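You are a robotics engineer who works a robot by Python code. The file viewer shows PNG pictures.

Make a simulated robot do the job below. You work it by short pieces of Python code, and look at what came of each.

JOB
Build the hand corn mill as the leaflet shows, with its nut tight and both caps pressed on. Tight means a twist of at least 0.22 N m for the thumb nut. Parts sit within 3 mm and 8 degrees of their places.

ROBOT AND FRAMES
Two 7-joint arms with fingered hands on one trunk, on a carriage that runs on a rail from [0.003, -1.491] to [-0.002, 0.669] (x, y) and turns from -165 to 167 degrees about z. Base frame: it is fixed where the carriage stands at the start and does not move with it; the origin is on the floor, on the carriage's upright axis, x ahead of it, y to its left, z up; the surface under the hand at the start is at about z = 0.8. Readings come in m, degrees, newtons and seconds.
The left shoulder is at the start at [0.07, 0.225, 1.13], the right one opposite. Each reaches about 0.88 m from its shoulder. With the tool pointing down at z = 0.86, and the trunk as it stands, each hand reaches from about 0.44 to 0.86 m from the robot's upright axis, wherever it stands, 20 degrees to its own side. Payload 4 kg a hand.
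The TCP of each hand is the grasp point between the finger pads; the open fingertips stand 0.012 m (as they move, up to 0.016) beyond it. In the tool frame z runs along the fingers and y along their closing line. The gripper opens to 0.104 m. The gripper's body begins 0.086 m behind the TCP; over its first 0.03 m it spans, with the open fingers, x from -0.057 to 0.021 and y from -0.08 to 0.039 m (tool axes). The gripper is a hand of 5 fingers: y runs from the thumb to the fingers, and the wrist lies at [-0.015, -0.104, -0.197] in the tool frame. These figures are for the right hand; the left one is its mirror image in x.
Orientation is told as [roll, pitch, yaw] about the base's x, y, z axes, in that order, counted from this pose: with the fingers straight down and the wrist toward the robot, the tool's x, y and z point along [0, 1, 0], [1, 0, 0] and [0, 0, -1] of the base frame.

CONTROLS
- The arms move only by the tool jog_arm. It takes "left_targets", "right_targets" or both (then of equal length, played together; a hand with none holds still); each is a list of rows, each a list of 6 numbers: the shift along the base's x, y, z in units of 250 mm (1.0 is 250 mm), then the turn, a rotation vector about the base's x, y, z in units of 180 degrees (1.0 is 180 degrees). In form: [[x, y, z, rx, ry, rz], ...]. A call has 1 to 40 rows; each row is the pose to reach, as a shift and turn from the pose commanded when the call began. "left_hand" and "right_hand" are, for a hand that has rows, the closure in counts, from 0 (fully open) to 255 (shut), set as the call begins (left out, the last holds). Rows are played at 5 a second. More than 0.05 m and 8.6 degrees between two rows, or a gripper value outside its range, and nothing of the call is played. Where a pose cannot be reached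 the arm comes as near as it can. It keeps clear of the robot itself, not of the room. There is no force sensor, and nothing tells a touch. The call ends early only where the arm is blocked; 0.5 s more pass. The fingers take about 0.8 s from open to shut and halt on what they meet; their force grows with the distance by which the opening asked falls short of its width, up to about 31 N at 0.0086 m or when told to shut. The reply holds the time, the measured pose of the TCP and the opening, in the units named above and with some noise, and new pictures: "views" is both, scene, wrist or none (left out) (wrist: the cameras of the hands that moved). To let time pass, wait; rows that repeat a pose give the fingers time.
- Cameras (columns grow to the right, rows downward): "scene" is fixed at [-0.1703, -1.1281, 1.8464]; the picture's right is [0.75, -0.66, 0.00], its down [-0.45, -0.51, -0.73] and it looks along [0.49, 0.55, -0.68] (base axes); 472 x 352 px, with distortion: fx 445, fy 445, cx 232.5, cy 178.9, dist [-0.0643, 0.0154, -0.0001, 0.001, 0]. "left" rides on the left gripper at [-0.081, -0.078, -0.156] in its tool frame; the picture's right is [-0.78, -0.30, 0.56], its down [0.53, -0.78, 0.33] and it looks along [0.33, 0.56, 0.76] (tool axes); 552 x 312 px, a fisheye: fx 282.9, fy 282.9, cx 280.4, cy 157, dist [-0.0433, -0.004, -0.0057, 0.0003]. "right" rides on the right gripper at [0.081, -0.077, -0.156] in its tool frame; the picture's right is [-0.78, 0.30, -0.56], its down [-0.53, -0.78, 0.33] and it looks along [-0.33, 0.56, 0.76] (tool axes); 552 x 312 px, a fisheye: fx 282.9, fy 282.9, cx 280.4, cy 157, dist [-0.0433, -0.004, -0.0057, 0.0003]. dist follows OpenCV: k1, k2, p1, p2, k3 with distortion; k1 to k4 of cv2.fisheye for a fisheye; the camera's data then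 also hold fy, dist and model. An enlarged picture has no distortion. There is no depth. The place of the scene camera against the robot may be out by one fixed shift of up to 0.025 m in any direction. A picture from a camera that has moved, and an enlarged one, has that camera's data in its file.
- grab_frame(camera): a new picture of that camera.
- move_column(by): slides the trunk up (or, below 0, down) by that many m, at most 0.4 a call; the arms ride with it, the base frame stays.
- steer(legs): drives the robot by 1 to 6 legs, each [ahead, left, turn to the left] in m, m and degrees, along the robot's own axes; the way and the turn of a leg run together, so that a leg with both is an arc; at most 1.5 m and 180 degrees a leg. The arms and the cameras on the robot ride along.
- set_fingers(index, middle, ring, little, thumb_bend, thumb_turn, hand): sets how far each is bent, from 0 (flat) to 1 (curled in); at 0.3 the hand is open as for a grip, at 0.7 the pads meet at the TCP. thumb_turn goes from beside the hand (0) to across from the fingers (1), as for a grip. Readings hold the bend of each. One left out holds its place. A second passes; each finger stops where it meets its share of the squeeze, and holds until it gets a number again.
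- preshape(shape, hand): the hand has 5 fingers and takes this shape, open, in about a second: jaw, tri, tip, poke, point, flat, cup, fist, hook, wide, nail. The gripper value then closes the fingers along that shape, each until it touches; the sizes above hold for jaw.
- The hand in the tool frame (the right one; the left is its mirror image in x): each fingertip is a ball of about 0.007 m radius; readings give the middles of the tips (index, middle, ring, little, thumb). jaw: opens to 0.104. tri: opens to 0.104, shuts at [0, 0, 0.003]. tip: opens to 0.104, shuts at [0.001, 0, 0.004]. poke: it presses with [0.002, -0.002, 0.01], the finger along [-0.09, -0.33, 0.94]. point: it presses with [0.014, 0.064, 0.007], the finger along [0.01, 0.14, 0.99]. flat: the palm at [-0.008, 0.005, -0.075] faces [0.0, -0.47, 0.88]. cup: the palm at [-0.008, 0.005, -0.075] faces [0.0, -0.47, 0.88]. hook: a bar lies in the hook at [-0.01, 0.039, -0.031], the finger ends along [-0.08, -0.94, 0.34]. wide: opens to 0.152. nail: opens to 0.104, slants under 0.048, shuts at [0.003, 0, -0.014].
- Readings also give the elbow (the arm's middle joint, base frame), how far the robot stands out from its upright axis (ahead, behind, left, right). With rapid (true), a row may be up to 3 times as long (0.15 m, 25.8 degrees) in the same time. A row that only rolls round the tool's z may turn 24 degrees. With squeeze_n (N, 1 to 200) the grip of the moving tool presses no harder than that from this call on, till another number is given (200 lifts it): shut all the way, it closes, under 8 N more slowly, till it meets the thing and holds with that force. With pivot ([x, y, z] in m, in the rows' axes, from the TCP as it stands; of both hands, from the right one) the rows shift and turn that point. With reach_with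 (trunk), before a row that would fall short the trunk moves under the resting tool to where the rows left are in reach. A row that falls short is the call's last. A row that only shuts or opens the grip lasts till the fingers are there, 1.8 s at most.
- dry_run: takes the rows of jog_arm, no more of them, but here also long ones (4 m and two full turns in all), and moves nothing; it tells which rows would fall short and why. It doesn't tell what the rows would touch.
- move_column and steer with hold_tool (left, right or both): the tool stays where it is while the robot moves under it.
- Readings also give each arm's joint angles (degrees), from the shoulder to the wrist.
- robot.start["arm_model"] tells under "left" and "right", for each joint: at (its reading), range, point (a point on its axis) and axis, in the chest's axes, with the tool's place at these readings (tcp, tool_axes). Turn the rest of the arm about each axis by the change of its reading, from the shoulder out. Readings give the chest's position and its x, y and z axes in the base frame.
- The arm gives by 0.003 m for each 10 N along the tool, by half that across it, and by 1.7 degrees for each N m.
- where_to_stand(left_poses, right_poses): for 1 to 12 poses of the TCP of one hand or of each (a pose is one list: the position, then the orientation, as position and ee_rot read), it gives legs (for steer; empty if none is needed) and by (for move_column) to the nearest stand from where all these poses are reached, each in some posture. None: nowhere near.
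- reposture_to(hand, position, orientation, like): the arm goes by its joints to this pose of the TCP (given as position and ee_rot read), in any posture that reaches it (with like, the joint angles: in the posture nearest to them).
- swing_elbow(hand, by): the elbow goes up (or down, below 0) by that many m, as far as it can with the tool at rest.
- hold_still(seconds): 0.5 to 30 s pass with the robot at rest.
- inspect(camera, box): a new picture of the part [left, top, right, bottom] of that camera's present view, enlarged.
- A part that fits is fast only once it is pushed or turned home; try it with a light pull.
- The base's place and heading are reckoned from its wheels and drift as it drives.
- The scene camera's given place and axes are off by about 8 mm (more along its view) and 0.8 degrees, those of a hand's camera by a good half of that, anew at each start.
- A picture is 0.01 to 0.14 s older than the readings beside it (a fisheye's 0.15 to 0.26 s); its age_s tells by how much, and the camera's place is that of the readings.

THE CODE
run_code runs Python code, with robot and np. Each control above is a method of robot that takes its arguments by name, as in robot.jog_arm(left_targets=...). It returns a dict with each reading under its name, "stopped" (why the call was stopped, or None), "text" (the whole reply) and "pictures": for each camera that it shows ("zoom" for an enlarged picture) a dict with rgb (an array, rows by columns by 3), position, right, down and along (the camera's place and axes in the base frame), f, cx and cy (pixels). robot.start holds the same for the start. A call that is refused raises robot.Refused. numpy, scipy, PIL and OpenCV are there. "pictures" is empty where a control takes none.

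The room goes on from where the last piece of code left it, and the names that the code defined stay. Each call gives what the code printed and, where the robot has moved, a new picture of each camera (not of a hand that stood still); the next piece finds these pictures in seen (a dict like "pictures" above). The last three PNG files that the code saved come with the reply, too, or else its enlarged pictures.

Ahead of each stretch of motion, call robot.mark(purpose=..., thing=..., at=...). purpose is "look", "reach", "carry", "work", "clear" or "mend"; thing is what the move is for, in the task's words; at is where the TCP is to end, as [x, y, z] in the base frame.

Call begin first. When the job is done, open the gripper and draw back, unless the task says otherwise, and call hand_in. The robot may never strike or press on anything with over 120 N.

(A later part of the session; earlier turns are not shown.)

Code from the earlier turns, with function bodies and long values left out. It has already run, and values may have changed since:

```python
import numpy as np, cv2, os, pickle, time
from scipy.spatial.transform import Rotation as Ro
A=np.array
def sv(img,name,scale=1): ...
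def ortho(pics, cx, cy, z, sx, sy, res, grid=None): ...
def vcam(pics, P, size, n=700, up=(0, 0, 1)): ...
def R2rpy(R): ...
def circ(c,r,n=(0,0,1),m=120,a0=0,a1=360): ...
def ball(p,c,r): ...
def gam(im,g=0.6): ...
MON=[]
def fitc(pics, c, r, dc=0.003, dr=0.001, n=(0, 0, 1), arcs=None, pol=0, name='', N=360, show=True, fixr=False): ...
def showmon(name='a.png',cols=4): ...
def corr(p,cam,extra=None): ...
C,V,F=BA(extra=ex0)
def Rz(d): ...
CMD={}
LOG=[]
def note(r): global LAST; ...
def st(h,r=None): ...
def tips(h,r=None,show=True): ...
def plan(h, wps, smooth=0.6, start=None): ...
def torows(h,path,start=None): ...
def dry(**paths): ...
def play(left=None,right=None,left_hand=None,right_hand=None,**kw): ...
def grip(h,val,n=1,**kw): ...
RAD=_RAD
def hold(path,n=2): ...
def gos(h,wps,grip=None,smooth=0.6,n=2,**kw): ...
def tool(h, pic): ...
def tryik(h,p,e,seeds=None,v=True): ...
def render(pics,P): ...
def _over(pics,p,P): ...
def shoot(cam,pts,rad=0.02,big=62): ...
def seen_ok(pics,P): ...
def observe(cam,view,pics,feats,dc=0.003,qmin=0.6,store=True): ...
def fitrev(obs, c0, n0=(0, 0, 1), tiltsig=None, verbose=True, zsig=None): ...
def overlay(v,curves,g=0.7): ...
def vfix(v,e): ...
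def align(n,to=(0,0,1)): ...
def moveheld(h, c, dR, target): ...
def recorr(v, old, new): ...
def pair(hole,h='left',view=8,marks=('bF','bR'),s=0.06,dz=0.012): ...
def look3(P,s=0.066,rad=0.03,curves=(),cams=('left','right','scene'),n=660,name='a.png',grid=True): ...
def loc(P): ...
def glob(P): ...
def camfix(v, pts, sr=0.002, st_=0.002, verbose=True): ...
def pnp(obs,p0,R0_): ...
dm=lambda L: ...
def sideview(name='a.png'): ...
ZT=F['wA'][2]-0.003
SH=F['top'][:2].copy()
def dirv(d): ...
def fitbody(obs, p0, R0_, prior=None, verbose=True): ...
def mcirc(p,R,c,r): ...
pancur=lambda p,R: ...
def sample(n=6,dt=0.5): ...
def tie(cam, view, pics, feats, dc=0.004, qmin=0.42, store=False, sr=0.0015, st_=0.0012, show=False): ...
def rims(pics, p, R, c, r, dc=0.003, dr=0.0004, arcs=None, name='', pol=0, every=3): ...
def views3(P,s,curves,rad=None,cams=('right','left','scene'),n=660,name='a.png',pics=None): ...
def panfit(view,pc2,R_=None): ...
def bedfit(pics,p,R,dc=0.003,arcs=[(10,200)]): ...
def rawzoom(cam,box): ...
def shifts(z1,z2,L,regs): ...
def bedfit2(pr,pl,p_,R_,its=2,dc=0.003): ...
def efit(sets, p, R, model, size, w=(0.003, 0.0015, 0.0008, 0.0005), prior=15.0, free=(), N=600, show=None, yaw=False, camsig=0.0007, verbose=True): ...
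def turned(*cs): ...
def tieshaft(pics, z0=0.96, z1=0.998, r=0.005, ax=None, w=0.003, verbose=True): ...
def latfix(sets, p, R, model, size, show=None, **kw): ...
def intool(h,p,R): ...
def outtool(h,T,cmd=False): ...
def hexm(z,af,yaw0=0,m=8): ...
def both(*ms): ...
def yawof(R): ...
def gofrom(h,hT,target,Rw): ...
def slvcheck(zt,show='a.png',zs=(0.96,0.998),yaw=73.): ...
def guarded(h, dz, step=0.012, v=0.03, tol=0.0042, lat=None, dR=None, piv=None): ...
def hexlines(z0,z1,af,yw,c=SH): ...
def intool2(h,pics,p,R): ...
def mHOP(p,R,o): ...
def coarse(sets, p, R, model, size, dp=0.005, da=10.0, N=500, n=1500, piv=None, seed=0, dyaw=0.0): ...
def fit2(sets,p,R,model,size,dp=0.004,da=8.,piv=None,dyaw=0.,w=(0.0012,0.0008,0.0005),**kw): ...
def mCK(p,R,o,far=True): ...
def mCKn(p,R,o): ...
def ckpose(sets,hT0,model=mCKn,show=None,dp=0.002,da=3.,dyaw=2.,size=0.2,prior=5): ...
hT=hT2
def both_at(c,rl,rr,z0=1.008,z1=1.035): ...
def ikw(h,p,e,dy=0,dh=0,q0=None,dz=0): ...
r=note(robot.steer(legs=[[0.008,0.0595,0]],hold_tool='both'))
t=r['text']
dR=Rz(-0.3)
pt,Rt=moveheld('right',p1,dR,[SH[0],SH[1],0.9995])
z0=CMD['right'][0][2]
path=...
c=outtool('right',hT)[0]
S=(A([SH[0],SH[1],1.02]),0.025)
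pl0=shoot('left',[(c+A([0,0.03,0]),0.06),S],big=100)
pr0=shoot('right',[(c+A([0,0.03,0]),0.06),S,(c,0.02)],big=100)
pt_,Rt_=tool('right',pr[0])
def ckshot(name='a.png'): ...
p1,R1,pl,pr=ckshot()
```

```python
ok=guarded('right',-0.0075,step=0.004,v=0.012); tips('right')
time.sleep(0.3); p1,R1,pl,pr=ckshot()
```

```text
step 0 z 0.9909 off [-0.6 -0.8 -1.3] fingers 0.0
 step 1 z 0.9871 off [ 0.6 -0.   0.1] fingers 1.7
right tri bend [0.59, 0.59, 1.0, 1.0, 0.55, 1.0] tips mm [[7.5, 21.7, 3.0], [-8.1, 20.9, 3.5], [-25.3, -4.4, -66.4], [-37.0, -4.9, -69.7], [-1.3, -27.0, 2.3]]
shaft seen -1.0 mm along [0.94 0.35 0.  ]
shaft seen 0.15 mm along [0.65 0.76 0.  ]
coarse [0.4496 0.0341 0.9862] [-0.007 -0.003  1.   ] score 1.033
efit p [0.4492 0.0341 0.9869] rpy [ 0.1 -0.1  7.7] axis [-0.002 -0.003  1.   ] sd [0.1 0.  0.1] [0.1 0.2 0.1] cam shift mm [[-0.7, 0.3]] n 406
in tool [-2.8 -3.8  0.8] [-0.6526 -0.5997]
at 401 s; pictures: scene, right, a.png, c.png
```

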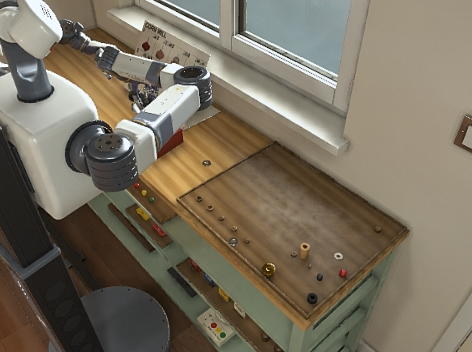

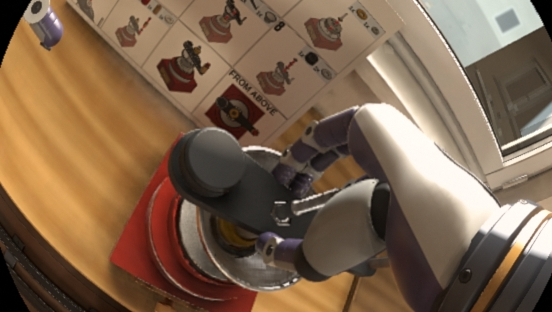

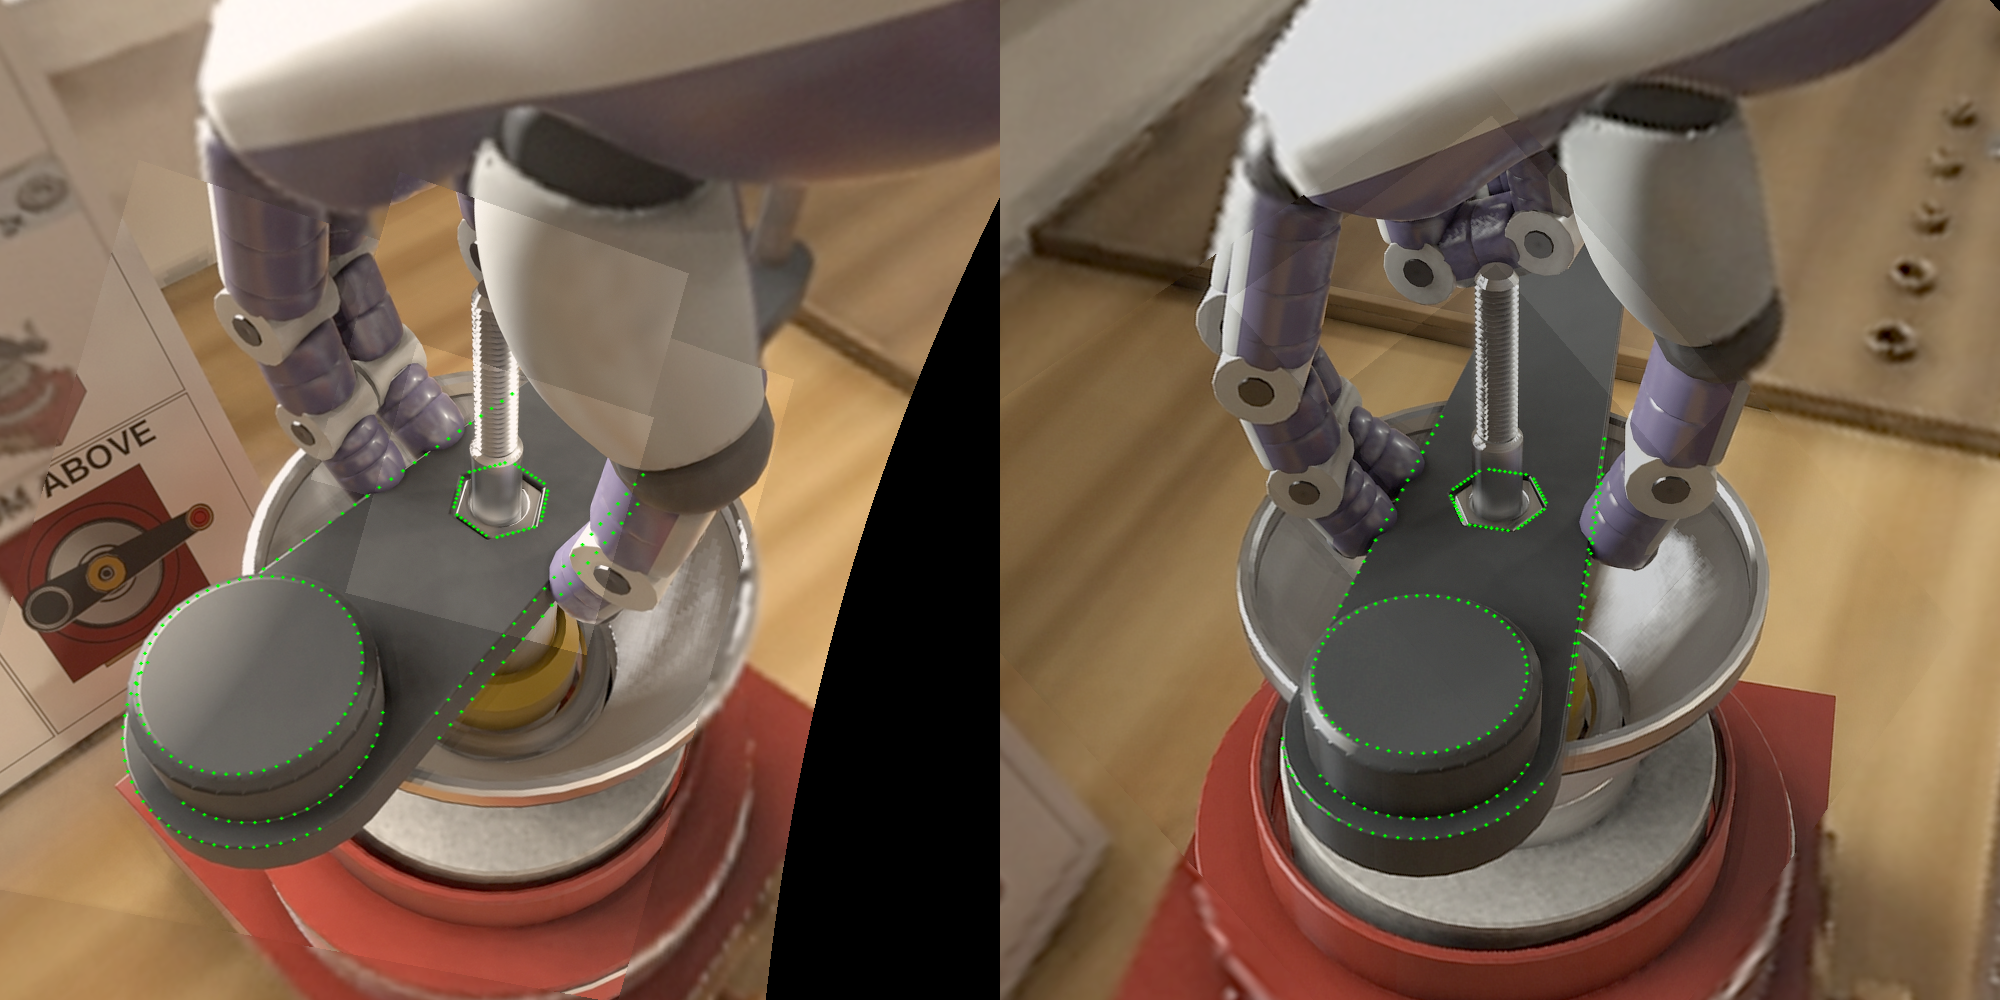

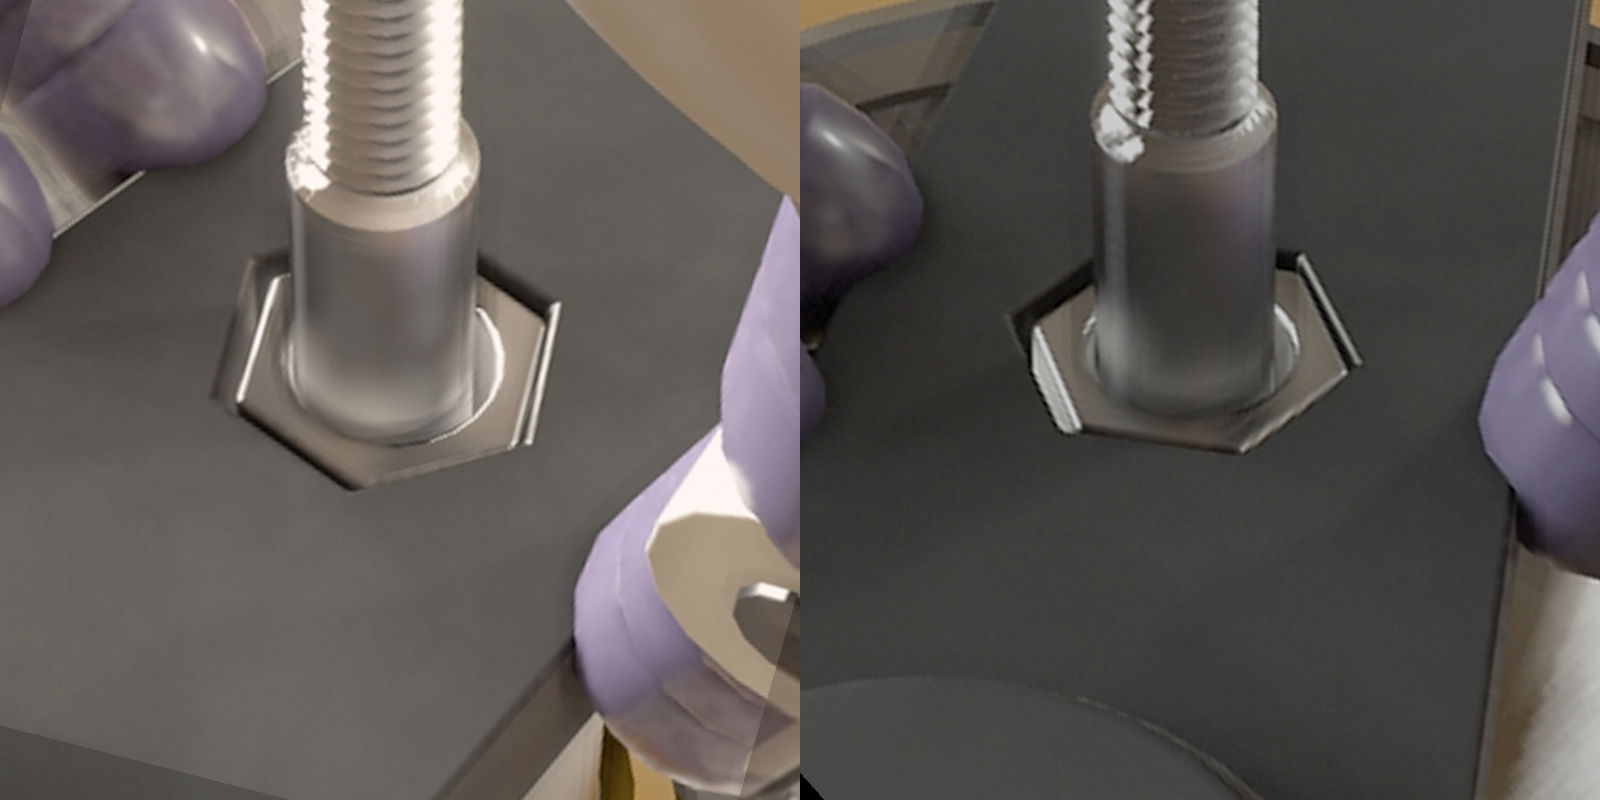

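```python
p0=CMD['right'][0]; wA=F['wA']; print(wA,RAD['wA'])
robot.mark(purpose='clear',thing='crank',at=[0.47,-0.02,1.065])
path=[CMD['right']]*3+plan('right',[(p0+A([0,-0.003,0.06]),None,0.1),((0.475,-0.05,1.075),(0,0,20),0.15),((0.53,-0.175,1.03),(0,0,45),0.2),((wA[0],wA[1],0.92),None,0.2),((wA[0],wA[1],0.845),None,0.15)])
dry(right=path)
k=next(i for i,(p,R) in enumerate(path) if p[1]<-0.03); print(k,len(path))
play(right=path[:k+1],right_hand=120,squeeze_n=200)
robot.mark(purpose='reach',thing='steel washer',at=[wA[0],wA[1],ZT-0.0073])
play(right=path[k+1:])
note(robot.preshape(shape='nail',hand='right')); tips('right')
pr=shoot('right',[(wA,0.022)]); pl=shoot('left',[(A([SH[0],SH[1]-0.02,0.99]),0.1),(wA,0.02)],big=80)
f=fitc(pr,wA,0.0145,0.004,0.001,name='outer'); g=fitc(pr,f['c'],0.0062,0.001,0.001,name='bore'); print(f['c'],f['r'],g['c'],g['r']); showmon('b.png')
p1,R1=fit2([pl],A([SH[0],SH[1],0.9862]),Rz(7.7),mCK,0.26,dp=0.002,da=1,dyaw=2,prior=3,N=1000,yaw=True,show='a.png')
```

```text
[ 0.5295 -0.1824  0.8049] 0.0142
dry right 21 every row is in reach
9 21
right t 405.2 [0.4738, -0.0359, 1.0657] [-0.4, -0.5, 17.9] open 0.0553 off mm [ 1.9 -1.1 -0.1] deg [ 0.2 -0.1 -0.2] q [93.5, 5.5, -85.0, 101.9, 57.0, -91.7, 84.3] elbow [0.4421, -0.3973, 1.2341] chest z 1.2136
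right t 408.3 [0.5309, -0.1823, 0.8443] [-0.1, -0.2, 44.8] open 0.0553 off mm [ 1.4  0.1 -0.7] deg [ 0.1 -0.2 -0.2] q [69.0, 35.3, -94.3, 104.3, 42.2, -50.1, 46.8] elbow [0.3921, -0.5732, 1.1102] chest z 1.2168
right nail bend [0.32, 0.9, 0.95, 0.96, 0.3, 0.97] tips mm [[1.4, 57.8, 2.4], [-9.6, -2.6, -42.6], [-24.6, -7.0, -54.6], [-37.2, -8.8, -61.9], [0.2, -59.2, 2.4]]
[ 0.5302 -0.1808  0.8049] 0.014168682934850088 [ 0.5302 -0.1808  0.8049] 0.0067641026637366855
coarse [0.4491 0.0355 0.9872] [ 0.009 -0.01   1.   ] score 0.457
efit p [0.4489 0.0357 0.9876] rpy [0.8 0.7 8.2] axis [ 0.014 -0.012  1.   ] sd [0.1 0.2 0.2] [0.1 0.1 0. ] cam shift mm [] n 345
at 413 s; pictures: scene, right, b.png, a.png
```

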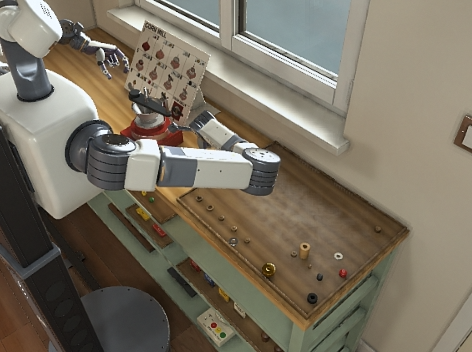

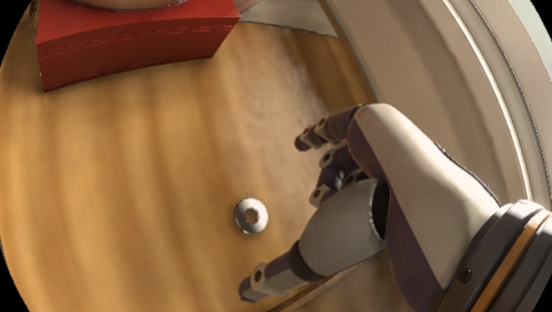

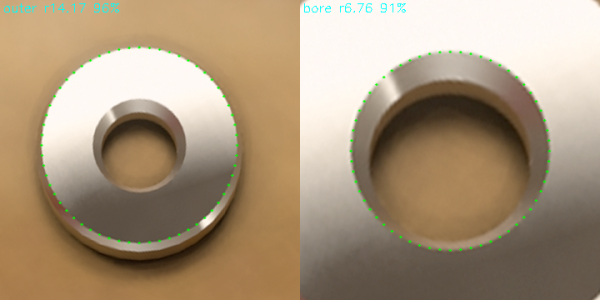

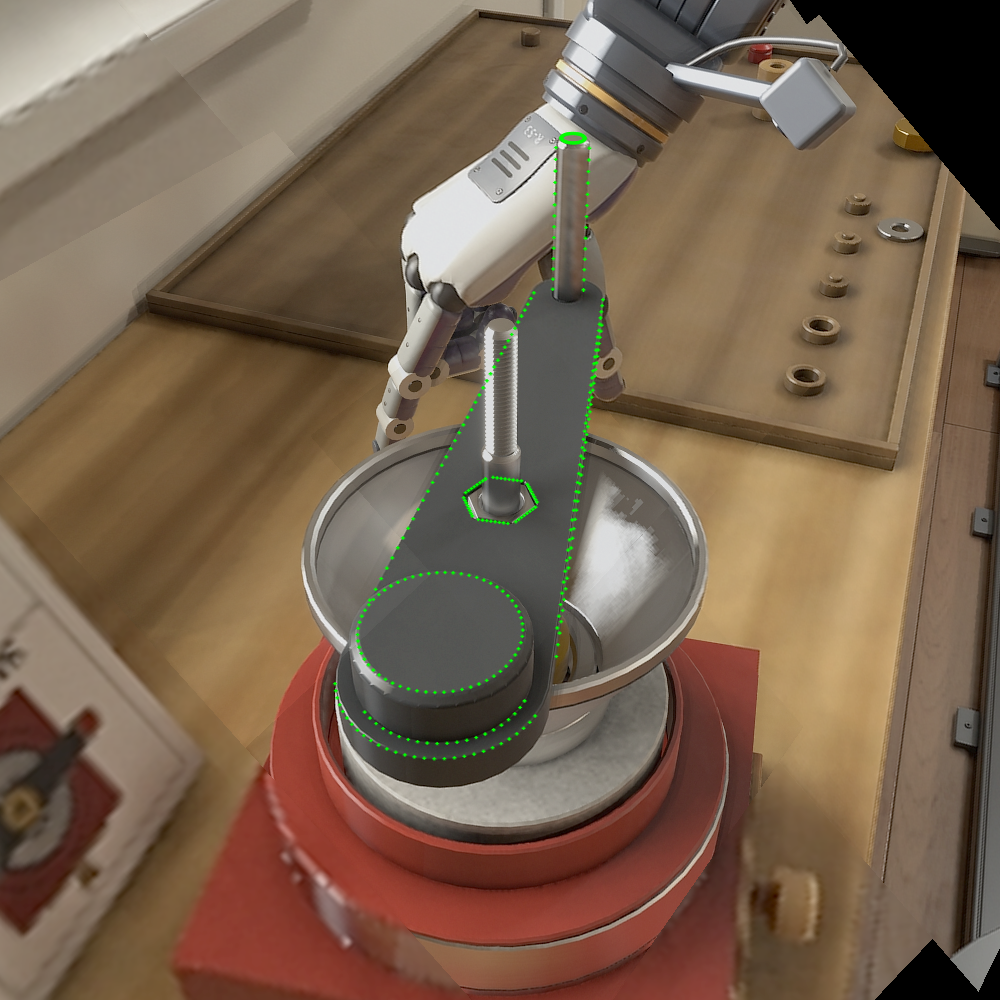

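```python
src='''
def pickpose(h,pics,c,off,z):
    # where to command the TCP so that the tool point off comes over c, as seen in these pictures
    pt_,Rt_=tool(h,pics[0]); e=CMD[h][0]-pt_; p=A(c,float)-CMD[h][1]@A(off,float)+e*A([1,1,0])*0.7; p[2]=z
    print('arm off',(-e*1000).round(1),'to',p.round(4)); return p
def closeup(P,size=0.08,name='a.png',cams=('right','left'),n=800,g=0.65):
    S={c:shoot(c,[(A(P,float),size*0.55)],big=100) for c in cams}
    sv(np.hstack([gam(vcam(S[c],P,size,n)['rgb'],g) for c in cams]),name); return S
'''
open('/workdir/lib19.py','w').write(src); exec(src)
wc=f['c']; p=pickpose('right',pr,wc,(0.002,0,-0.0145),ZT-0.0073)
gos('right',[(p+A([0,0,0.032]),None,0.03),(p+A([0,0,0.010]),None,0.05),(p,None,0.025)],grip=156,n=2); tips('right')
S=closeup(wc,0.08,cams=('right',))
```

```text
arm off [ 2.1  1.3 -0.2] to [ 0.5302 -0.1831  0.7946]
right t 417.4 [0.5301, -0.1842, 0.7964] [-0.1, -0.1, 44.8] open 0.0414 off mm [-0.1 -1.1  1.8] deg [-0.  -0.1 -0.2] q [63.6, 33.8, -95.0, 99.4, 37.0, -46.0, 47.1] elbow [0.3818, -0.5659, 1.082] chest z 1.2168
right nail bend [0.64, 0.93, 0.95, 0.96, 0.42, 1.0] tips mm [[0.4, 26.8, -14.7], [-9.6, -3.1, -46.7], [-24.8, -6.8, -56.2], [-35.9, -8.1, -61.9], [1.7, -27.6, -15.2]]
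at 417 s; pictures: scene, right, a.png
```

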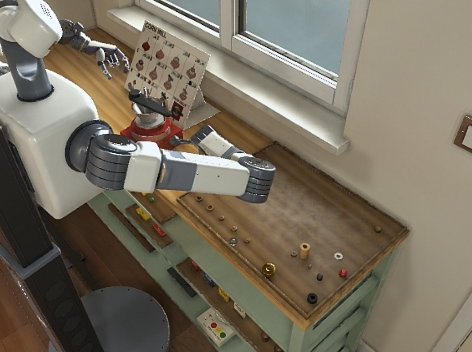

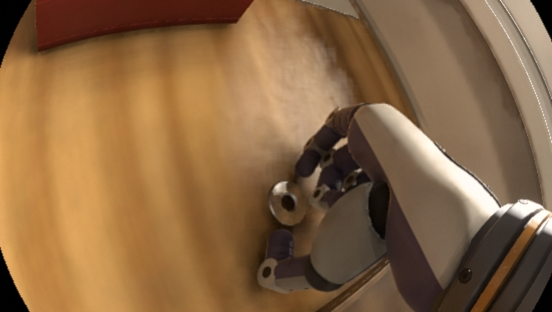

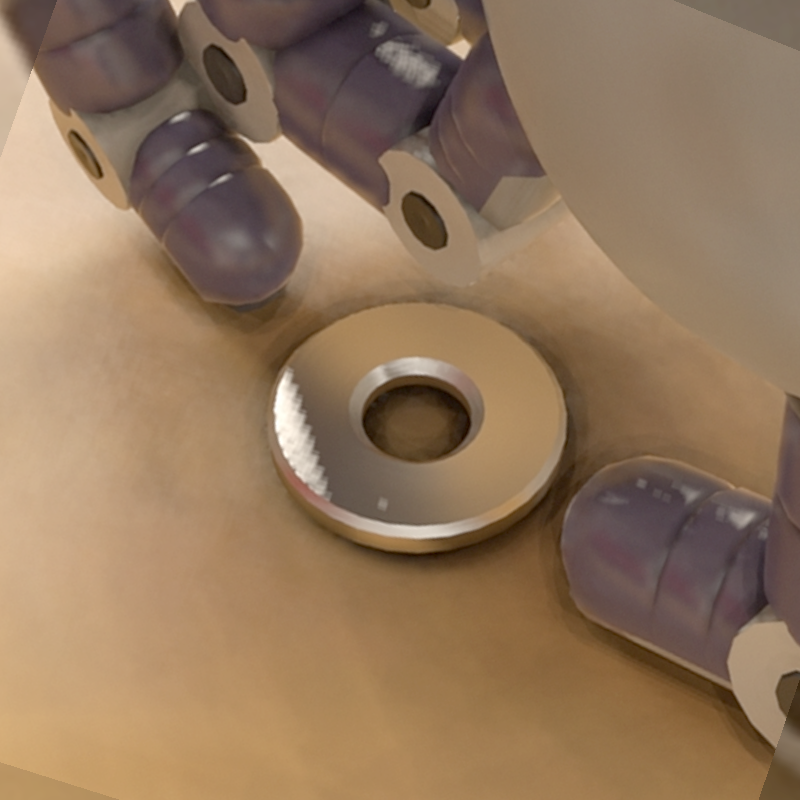

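```python
pr=S['right']; f=fitc(pr,wc,0.0142,0.004,0.0005,name='outer'); MON.clear()
hTw=intool2('right',pr,f['c'],np.eye(3)); print(f['c'],'in tool',(hTw[0]*1000).round(1)); T=tips('right')
pt_,Rt_=tool('right',pr[0]); v=vcam(pr,wc,0.08,800)
sv(overlay(v,[ball(v,pt_+Rt_@T[0],0.007),ball(v,pt_+Rt_@T[4],0.007),circ(f['c'],0.0142)]),'a.png')
for r in LOG:
    if r['right_shape']=='nail' and r['time']<400: print(r['time'],r['right_position'],r['right_opening'],(A(r['right_fingertips'])[[0,4]]*1000).round(1).tolist())
```

```text
[ 0.5291 -0.1825  0.8049] in tool [ 1.5  0.3 -9.7]
right nail bend [0.64, 0.93, 0.95, 0.96, 0.42, 1.0] tips mm [[0.4, 26.8, -14.7], [-9.6, -3.1, -46.7], [-24.8, -6.8, -56.2], [-35.9, -8.1, -61.9], [1.7, -27.6, -15.2]]
172.8 [0.4581, -0.0606, 0.9608] 0.1035 [[0.3, 58.3, 2.0], [-0.4, -58.4, 2.0]]
175.9 [0.5833, -0.2426, 0.8351] 0.0385 [[2.7, 26.4, -13.8], [0.5, -27.5, -15.6]]
178.2 [0.5849, -0.2478, 0.7954] 0.0385 [[2.7, 26.4, -13.8], [0.5, -27.5, -15.6]]
178.8 [0.5835, -0.2458, 0.794] 0.0385 [[2.7, 26.4, -13.8], [0.5, -27.5, -15.6]]
180.7 [0.5823, -0.2454, 0.7949] 0.0206 [[3.0, 17.1, -13.3], [3.1, -20.1, -13.5]]
182.5 [0.583, -0.2481, 0.8359] 0.0202 [[3.0, 17.1, -13.3], [3.4, -19.3, -14.7]]
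186.7 [0.4519, 0.0364, 1.0464] 0.0199 [[3.0, 17.1, -13.3], [2.0, -20.5, -14.0]]
190.2 [0.4515, 0.0337, 0.9771] 0.0201 [[3.0, 17.1, -13.3], [2.0, -20.5, -14.0]]
191.8 [0.4515, 0.0337, 0.9773] 0.0407 [[1.6, 27.0, -12.6], [0.9, -29.0, -14.8]]
196.1 [0.5628, -0.466, 0.8799] 0.0407 [[1.6, 27.0, -12.6], [0.9, -29.0, -14.8]]
at 417 s; pictures: a.png
```

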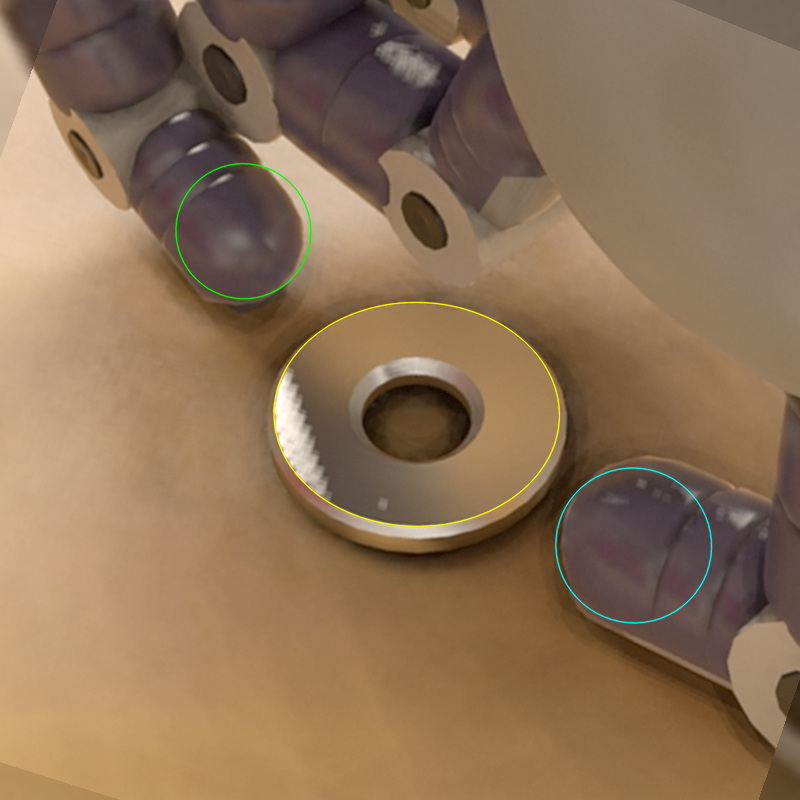

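```python
src='''
mWS=turned((0,0.0142,'all'),(0,0.00676,'all'),(-0.001,0.0057,'far'),(-0.0026,0.015,(-60,60)))
def heldfit(h,hT0,model,size,others=(),dp=0.002,da=12.,prior=30,show='a.png',**kw):
    c=outtool(h,hT0)[0]; S=[shoot(k,[(c,size*0.5)],big=100) for k in (h,)+tuple(others)]
    pt_,Rt_=tool(h,S[0][0]); p,R=fit2(S,pt_+Rt_@hT0[0],Rt_@hT0[1],model,size,dp=dp,da=da,prior=prior,show=show,**kw)
    h2=intool2(h,S[0],p,R); print('in tool',(h2[0]*1000).round(1),'axis',h2[1][:,2].round(3),'tilt',round(float(np.degrees(np.arccos(R[2,2]))),1)); return p,R,h2,S
'''
open('/workdir/lib19.py','a').write(src); exec(src)
grip('right',255,n=8,squeeze_n=5)
robot.mark(purpose='carry',thing='steel washer',at=[SH[0],SH[1],0.983])
p0,R0_=CMD['right']; play(right=hold([(p0+A([0,0,0.008*i]),R0_) for i in range(1,6)],2)); tips('right')
p1,R1,hT,S=heldfit('right',(A([0.0025,-0.001,-0.0105]),hTw[1]),mWS,0.06)
```

```text
right t 420.2 [0.5303, -0.1841, 0.7954] [-0.1, -0.1, 44.8] open 0.0218 off mm [ 0.1 -1.   0.8] deg [-0.  -0.1 -0.2] q [63.7, 33.8, -95.0, 99.4, 37.1, -46.1, 47.1] elbow [0.3818, -0.5659, 1.082] chest z 1.2168
right nail bend [0.72, 1.0, 1.0, 1.0, 0.5, 1.0] tips mm [[2.0, 18.5, -13.5], [-8.8, -1.9, -56.5], [-25.1, -5.7, -64.1], [-35.3, -6.5, -68.9], [2.4, -20.6, -13.5]]
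right t 421.7 [0.5315, -0.1836, 0.8346] [-0.1, -0.2, 44.8] open 0.0216 off mm [ 1.3 -0.5  0. ] deg [ 0.1 -0.2 -0.2] q [68.5, 35.2, -94.7, 103.8, 41.4, -49.5, 47.1] elbow [0.3894, -0.5681, 1.1046] chest z 1.2123
right nail bend [0.72, 1.0, 1.0, 1.0, 0.5, 1.0] tips mm [[2.0, 18.5, -13.5], [-8.8, -1.9, -56.5], [-25.1, -5.7, -64.1], [-35.3, -6.5, -68.9], [2.4, -20.6, -13.5]]
coarse [ 0.5276 -0.1834  0.845 ] [-0.004 -0.024  1.   ] score 0.686
efit p [ 0.5279 -0.1834  0.8446] rpy [ 0.4 -0.3 -0. ] axis [-0.005 -0.007  1.   ] sd [0.6 0.  0.8] [0.7 0.7 0.1] cam shift mm [] n 149
in tool [  2.9  -2.2 -10. ] axis [-0.005 -0.006 -1.   ] tilt 0.5
at 422 s; pictures: scene, right, a.png
```

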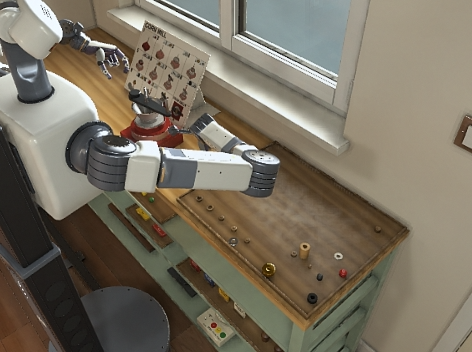

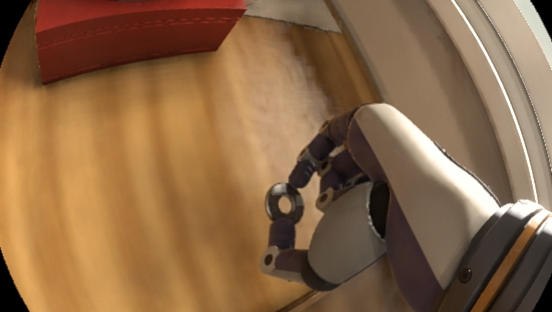

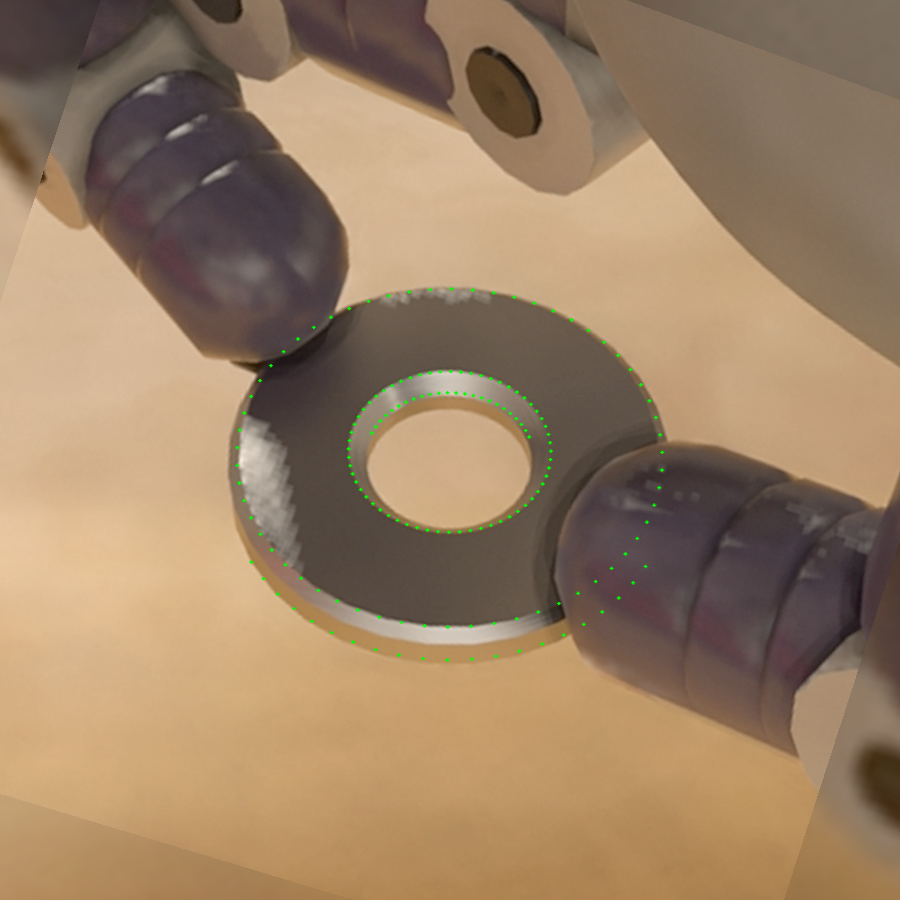

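```python
src='''
def overshaft(h,hT0,model,size=0.06,z0=1.008,z1=1.03,r=0.0039,ax=None,show='a.png',da=8.,dp=0.002,prior=20,order=('right','left'),**kw):
    ax=A(SH[:2] if ax is None else ax[:2],float); c=outtool(h,hT0)[0]; s=(A([ax[0],ax[1],(z0+z1)/2]),0.02); MON.clear()
    raw={k:shoot(k,[(c,size*0.5),s],big=100) for k in order}; S=[tieshaft(raw[k],z0,z1,r=r,ax=ax) for k in order]; showmon('b.png')
    own=S[order.index(h)]; pt_,Rt_=tool(h,own[0])
    p,R=fit2(S,pt_+Rt_@hT0[0],Rt_@hT0[1],model,size,dp=dp,da=da,prior=prior,show=show,camsig=0.0012,**kw)
    print('in tool',(Rt_.T@(p-pt_)*1000).round(1),'from axis mm',((p[:2]-ax)*1000).round(2),'z',p[2].round(4),'tilt',round(float(np.degrees(np.arccos(R[2,2]))),1)); return p,R,S
'''
open('/workdir/lib19.py','a').write(src); exec(src)
Rt=CMD['right'][1]; pt=A([SH[0],SH[1],1.050])-Rt@hT[0]; p0=CMD['right'][0]
path=hold(plan('right',[((p0[0],p0[1],1.0),None,0.2),((0.515,-0.13,1.068),None,0.2),(pt+A([0.004,-0.012,0.018]),None,0.2),(pt,None,0.05)]),3)
dry(right=path); play(right=path); tips('right')
p1,R1,S=overshaft('right',hT,mWS)
```

```text
dry right 19 every row is in reach
right t 425.6 [0.4539, 0.0333, 1.0387] [-0.1, -0.1, 44.8] open 0.0216 off mm [ 0.4 -1.  -1.3] deg [-0.  -0.1 -0.2] q [90.6, 0.8, -87.2, 94.7, 58.8, -73.3, 61.0] elbow [0.4367, -0.369, 1.2194] chest z 1.2155
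right nail bend [0.72, 1.0, 1.0, 1.0, 0.5, 1.0] tips mm [[2.0, 18.5, -13.5], [-8.8, -1.9, -56.5], [-25.1, -5.7, -64.1], [-35.3, -6.5, -68.9], [2.4, -20.6, -13.5]]
shaft seen -0.1 mm along [0.02 1.   0.  ]
shaft seen -0.65 mm along [0.94 0.35 0.  ]
coarse [0.4514 0.0345 1.0469] [-0.024 -0.017  1.   ] score 1.19
efit p [0.4517 0.0345 1.0465] rpy [ 0.7 -1.5 -0. ] axis [-0.027 -0.013  1.   ] sd [0.4 0.  0.5] [0.2 0.3 0.1] cam shift mm [[0.2, -0.3]] n 289
in tool [ 2.7 -1.8 -9.3] from axis mm [ 1.79 -0.23] z 1.0465 tilt 1.7
at 426 s; pictures: scene, right, b.png, a.png
```

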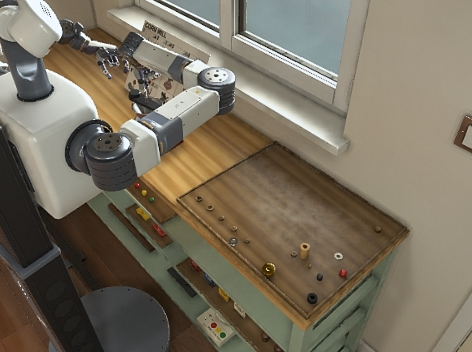

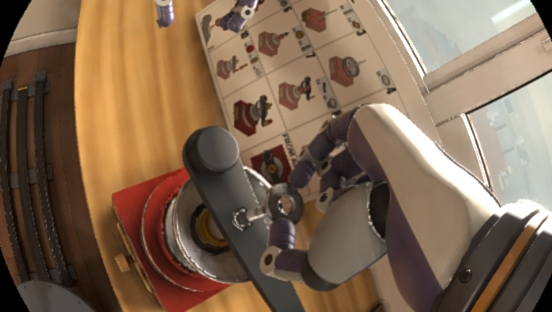

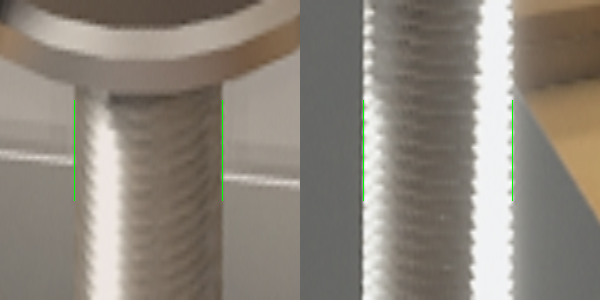

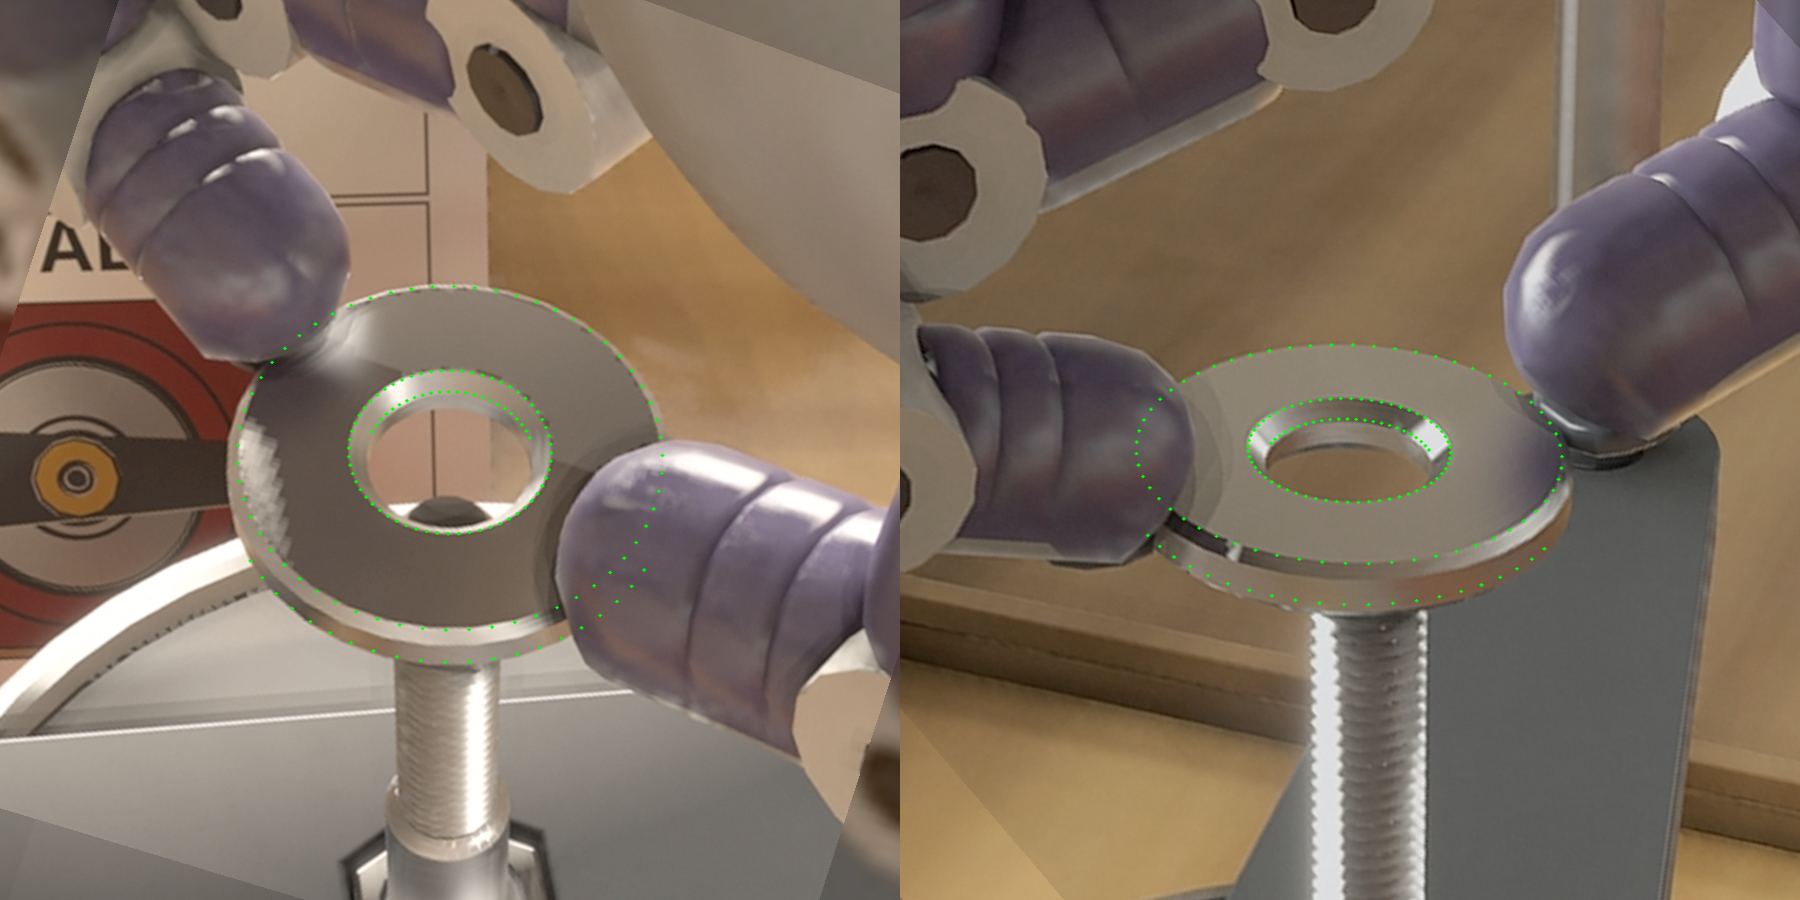

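```python
src='''
def thread(h,p1,ztop,dR=None,ax=None,step=0.018,v=0.045,first=0.010):
    # centres the held part over the axis, then slides it down till its model origin is at ztop
    ax=A(SH[:2] if ax is None else ax[:2],float); dR=np.eye(3) if dR is None else dR
    pt,Rt=moveheld(h,p1,dR,[ax[0],ax[1],p1[2]]); e=np.linalg.norm(ax-p1[:2])
    path=plan(h,[(pt,Rt,max(0.004,e/0.35),15.),(pt-A([0,0,first]),None,0.025)],smooth=0.2)
    r=note(robot.jog_arm(**{h+'_targets':torows(h,path)})); CMD[h]=path[-1]; off=A(r[h+'_position'])-CMD[h][0]; print(' start off',(off*1000).round(1))
    if np.linalg.norm(off)>0.0042: print('HELD BACK'); return False
    rest=ztop-p1[2]+first
    return guarded(h,rest,step=step,v=v) if rest<-0.0005 else True
def rollabout(h,deg): return Ro.from_rotvec(np.radians(deg)*CMD[h][1][:,1]).as_matrix()
'''
open('/workdir/lib19.py','a').write(src); exec(src)
ok=thread('right',p1,0.9927,dR=rollabout('right',4)); tips('right'); print(R2rpy(CMD['right'][1]))
time.sleep(0.3); S=closeup(A([SH[0],SH[1],1.005]),0.1)
```

```text
start off [ 0.3 -0.6 -1.9]
 step 0 z 1.0153 off [-0.3 -1.3 -0.5] fingers 0.0
 step 1 z 1.0007 off [ 0.1 -0.5  0.6] fingers 0.0
 step 2 z 0.9861 off [ 1.  -1.1  1.1] fingers 0.7
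right nail bend [0.71, 1.0, 1.0, 1.0, 0.5, 1.0] tips mm [[3.1, 17.6, -13.3], [-8.8, -1.9, -56.5], [-24.9, -5.7, -63.7], [-35.3, -6.5, -68.9], [1.2, -19.7, -15.2]]
[ 4.  0. 45.]
at 429 s; pictures: scene, right, a.png
```

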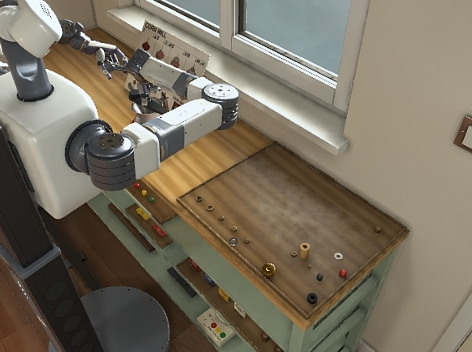

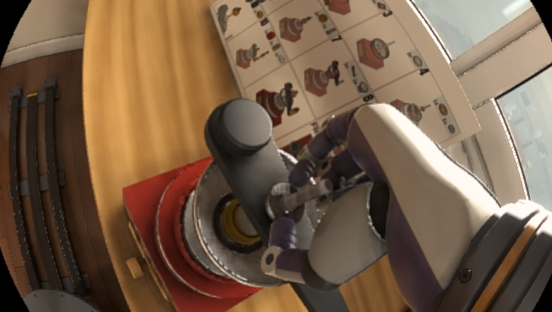

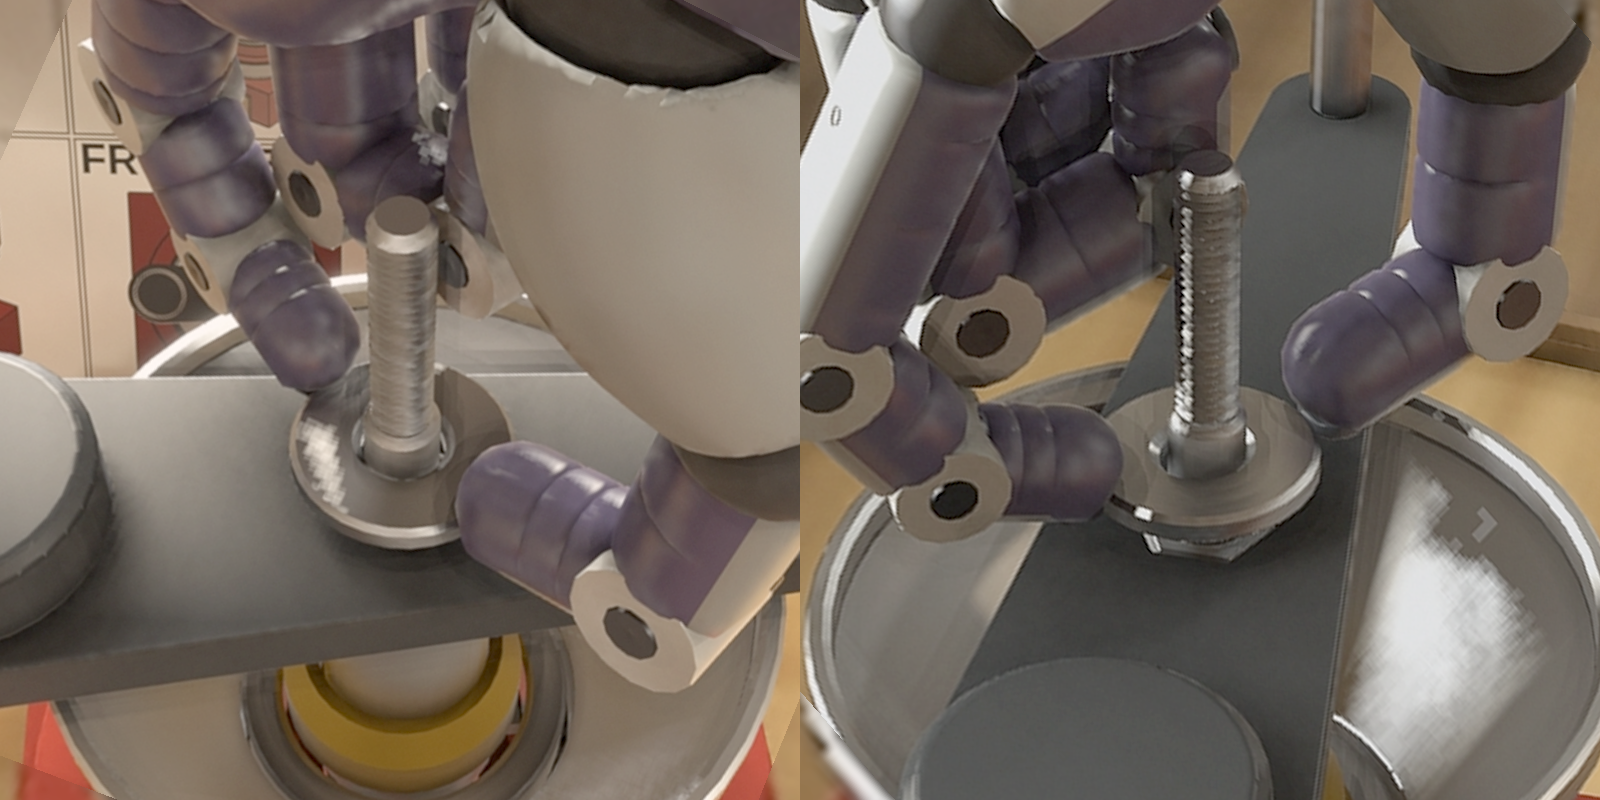

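```python
ps=shoot('scene',[(A([0.39,-0.78,0.815]),0.05),(A([0.37,-0.655,0.815]),0.04),(A([0.37,-0.515,0.815]),0.04),(A([0.49,-0.77,0.815]),0.085),(A([0.47,-0.68,0.825]),0.05)],big=28)
psT=ps
sv(gam(ortho(ps,0.45,-0.66,0.8155,0.26,0.38,0.00022,grid=0.02),0.6),'a.png')
sv(np.hstack([gam(vcam(ps,A(c),0.07,500)['rgb'],0.55) for c in ([0.388,-0.792,0.815],[0.366,-0.654,0.815],[0.456,-0.761,0.815],[0.511,-0.797,0.815])]),'b.png')
```

```text
at 429 s; pictures: a.png, b.png
```

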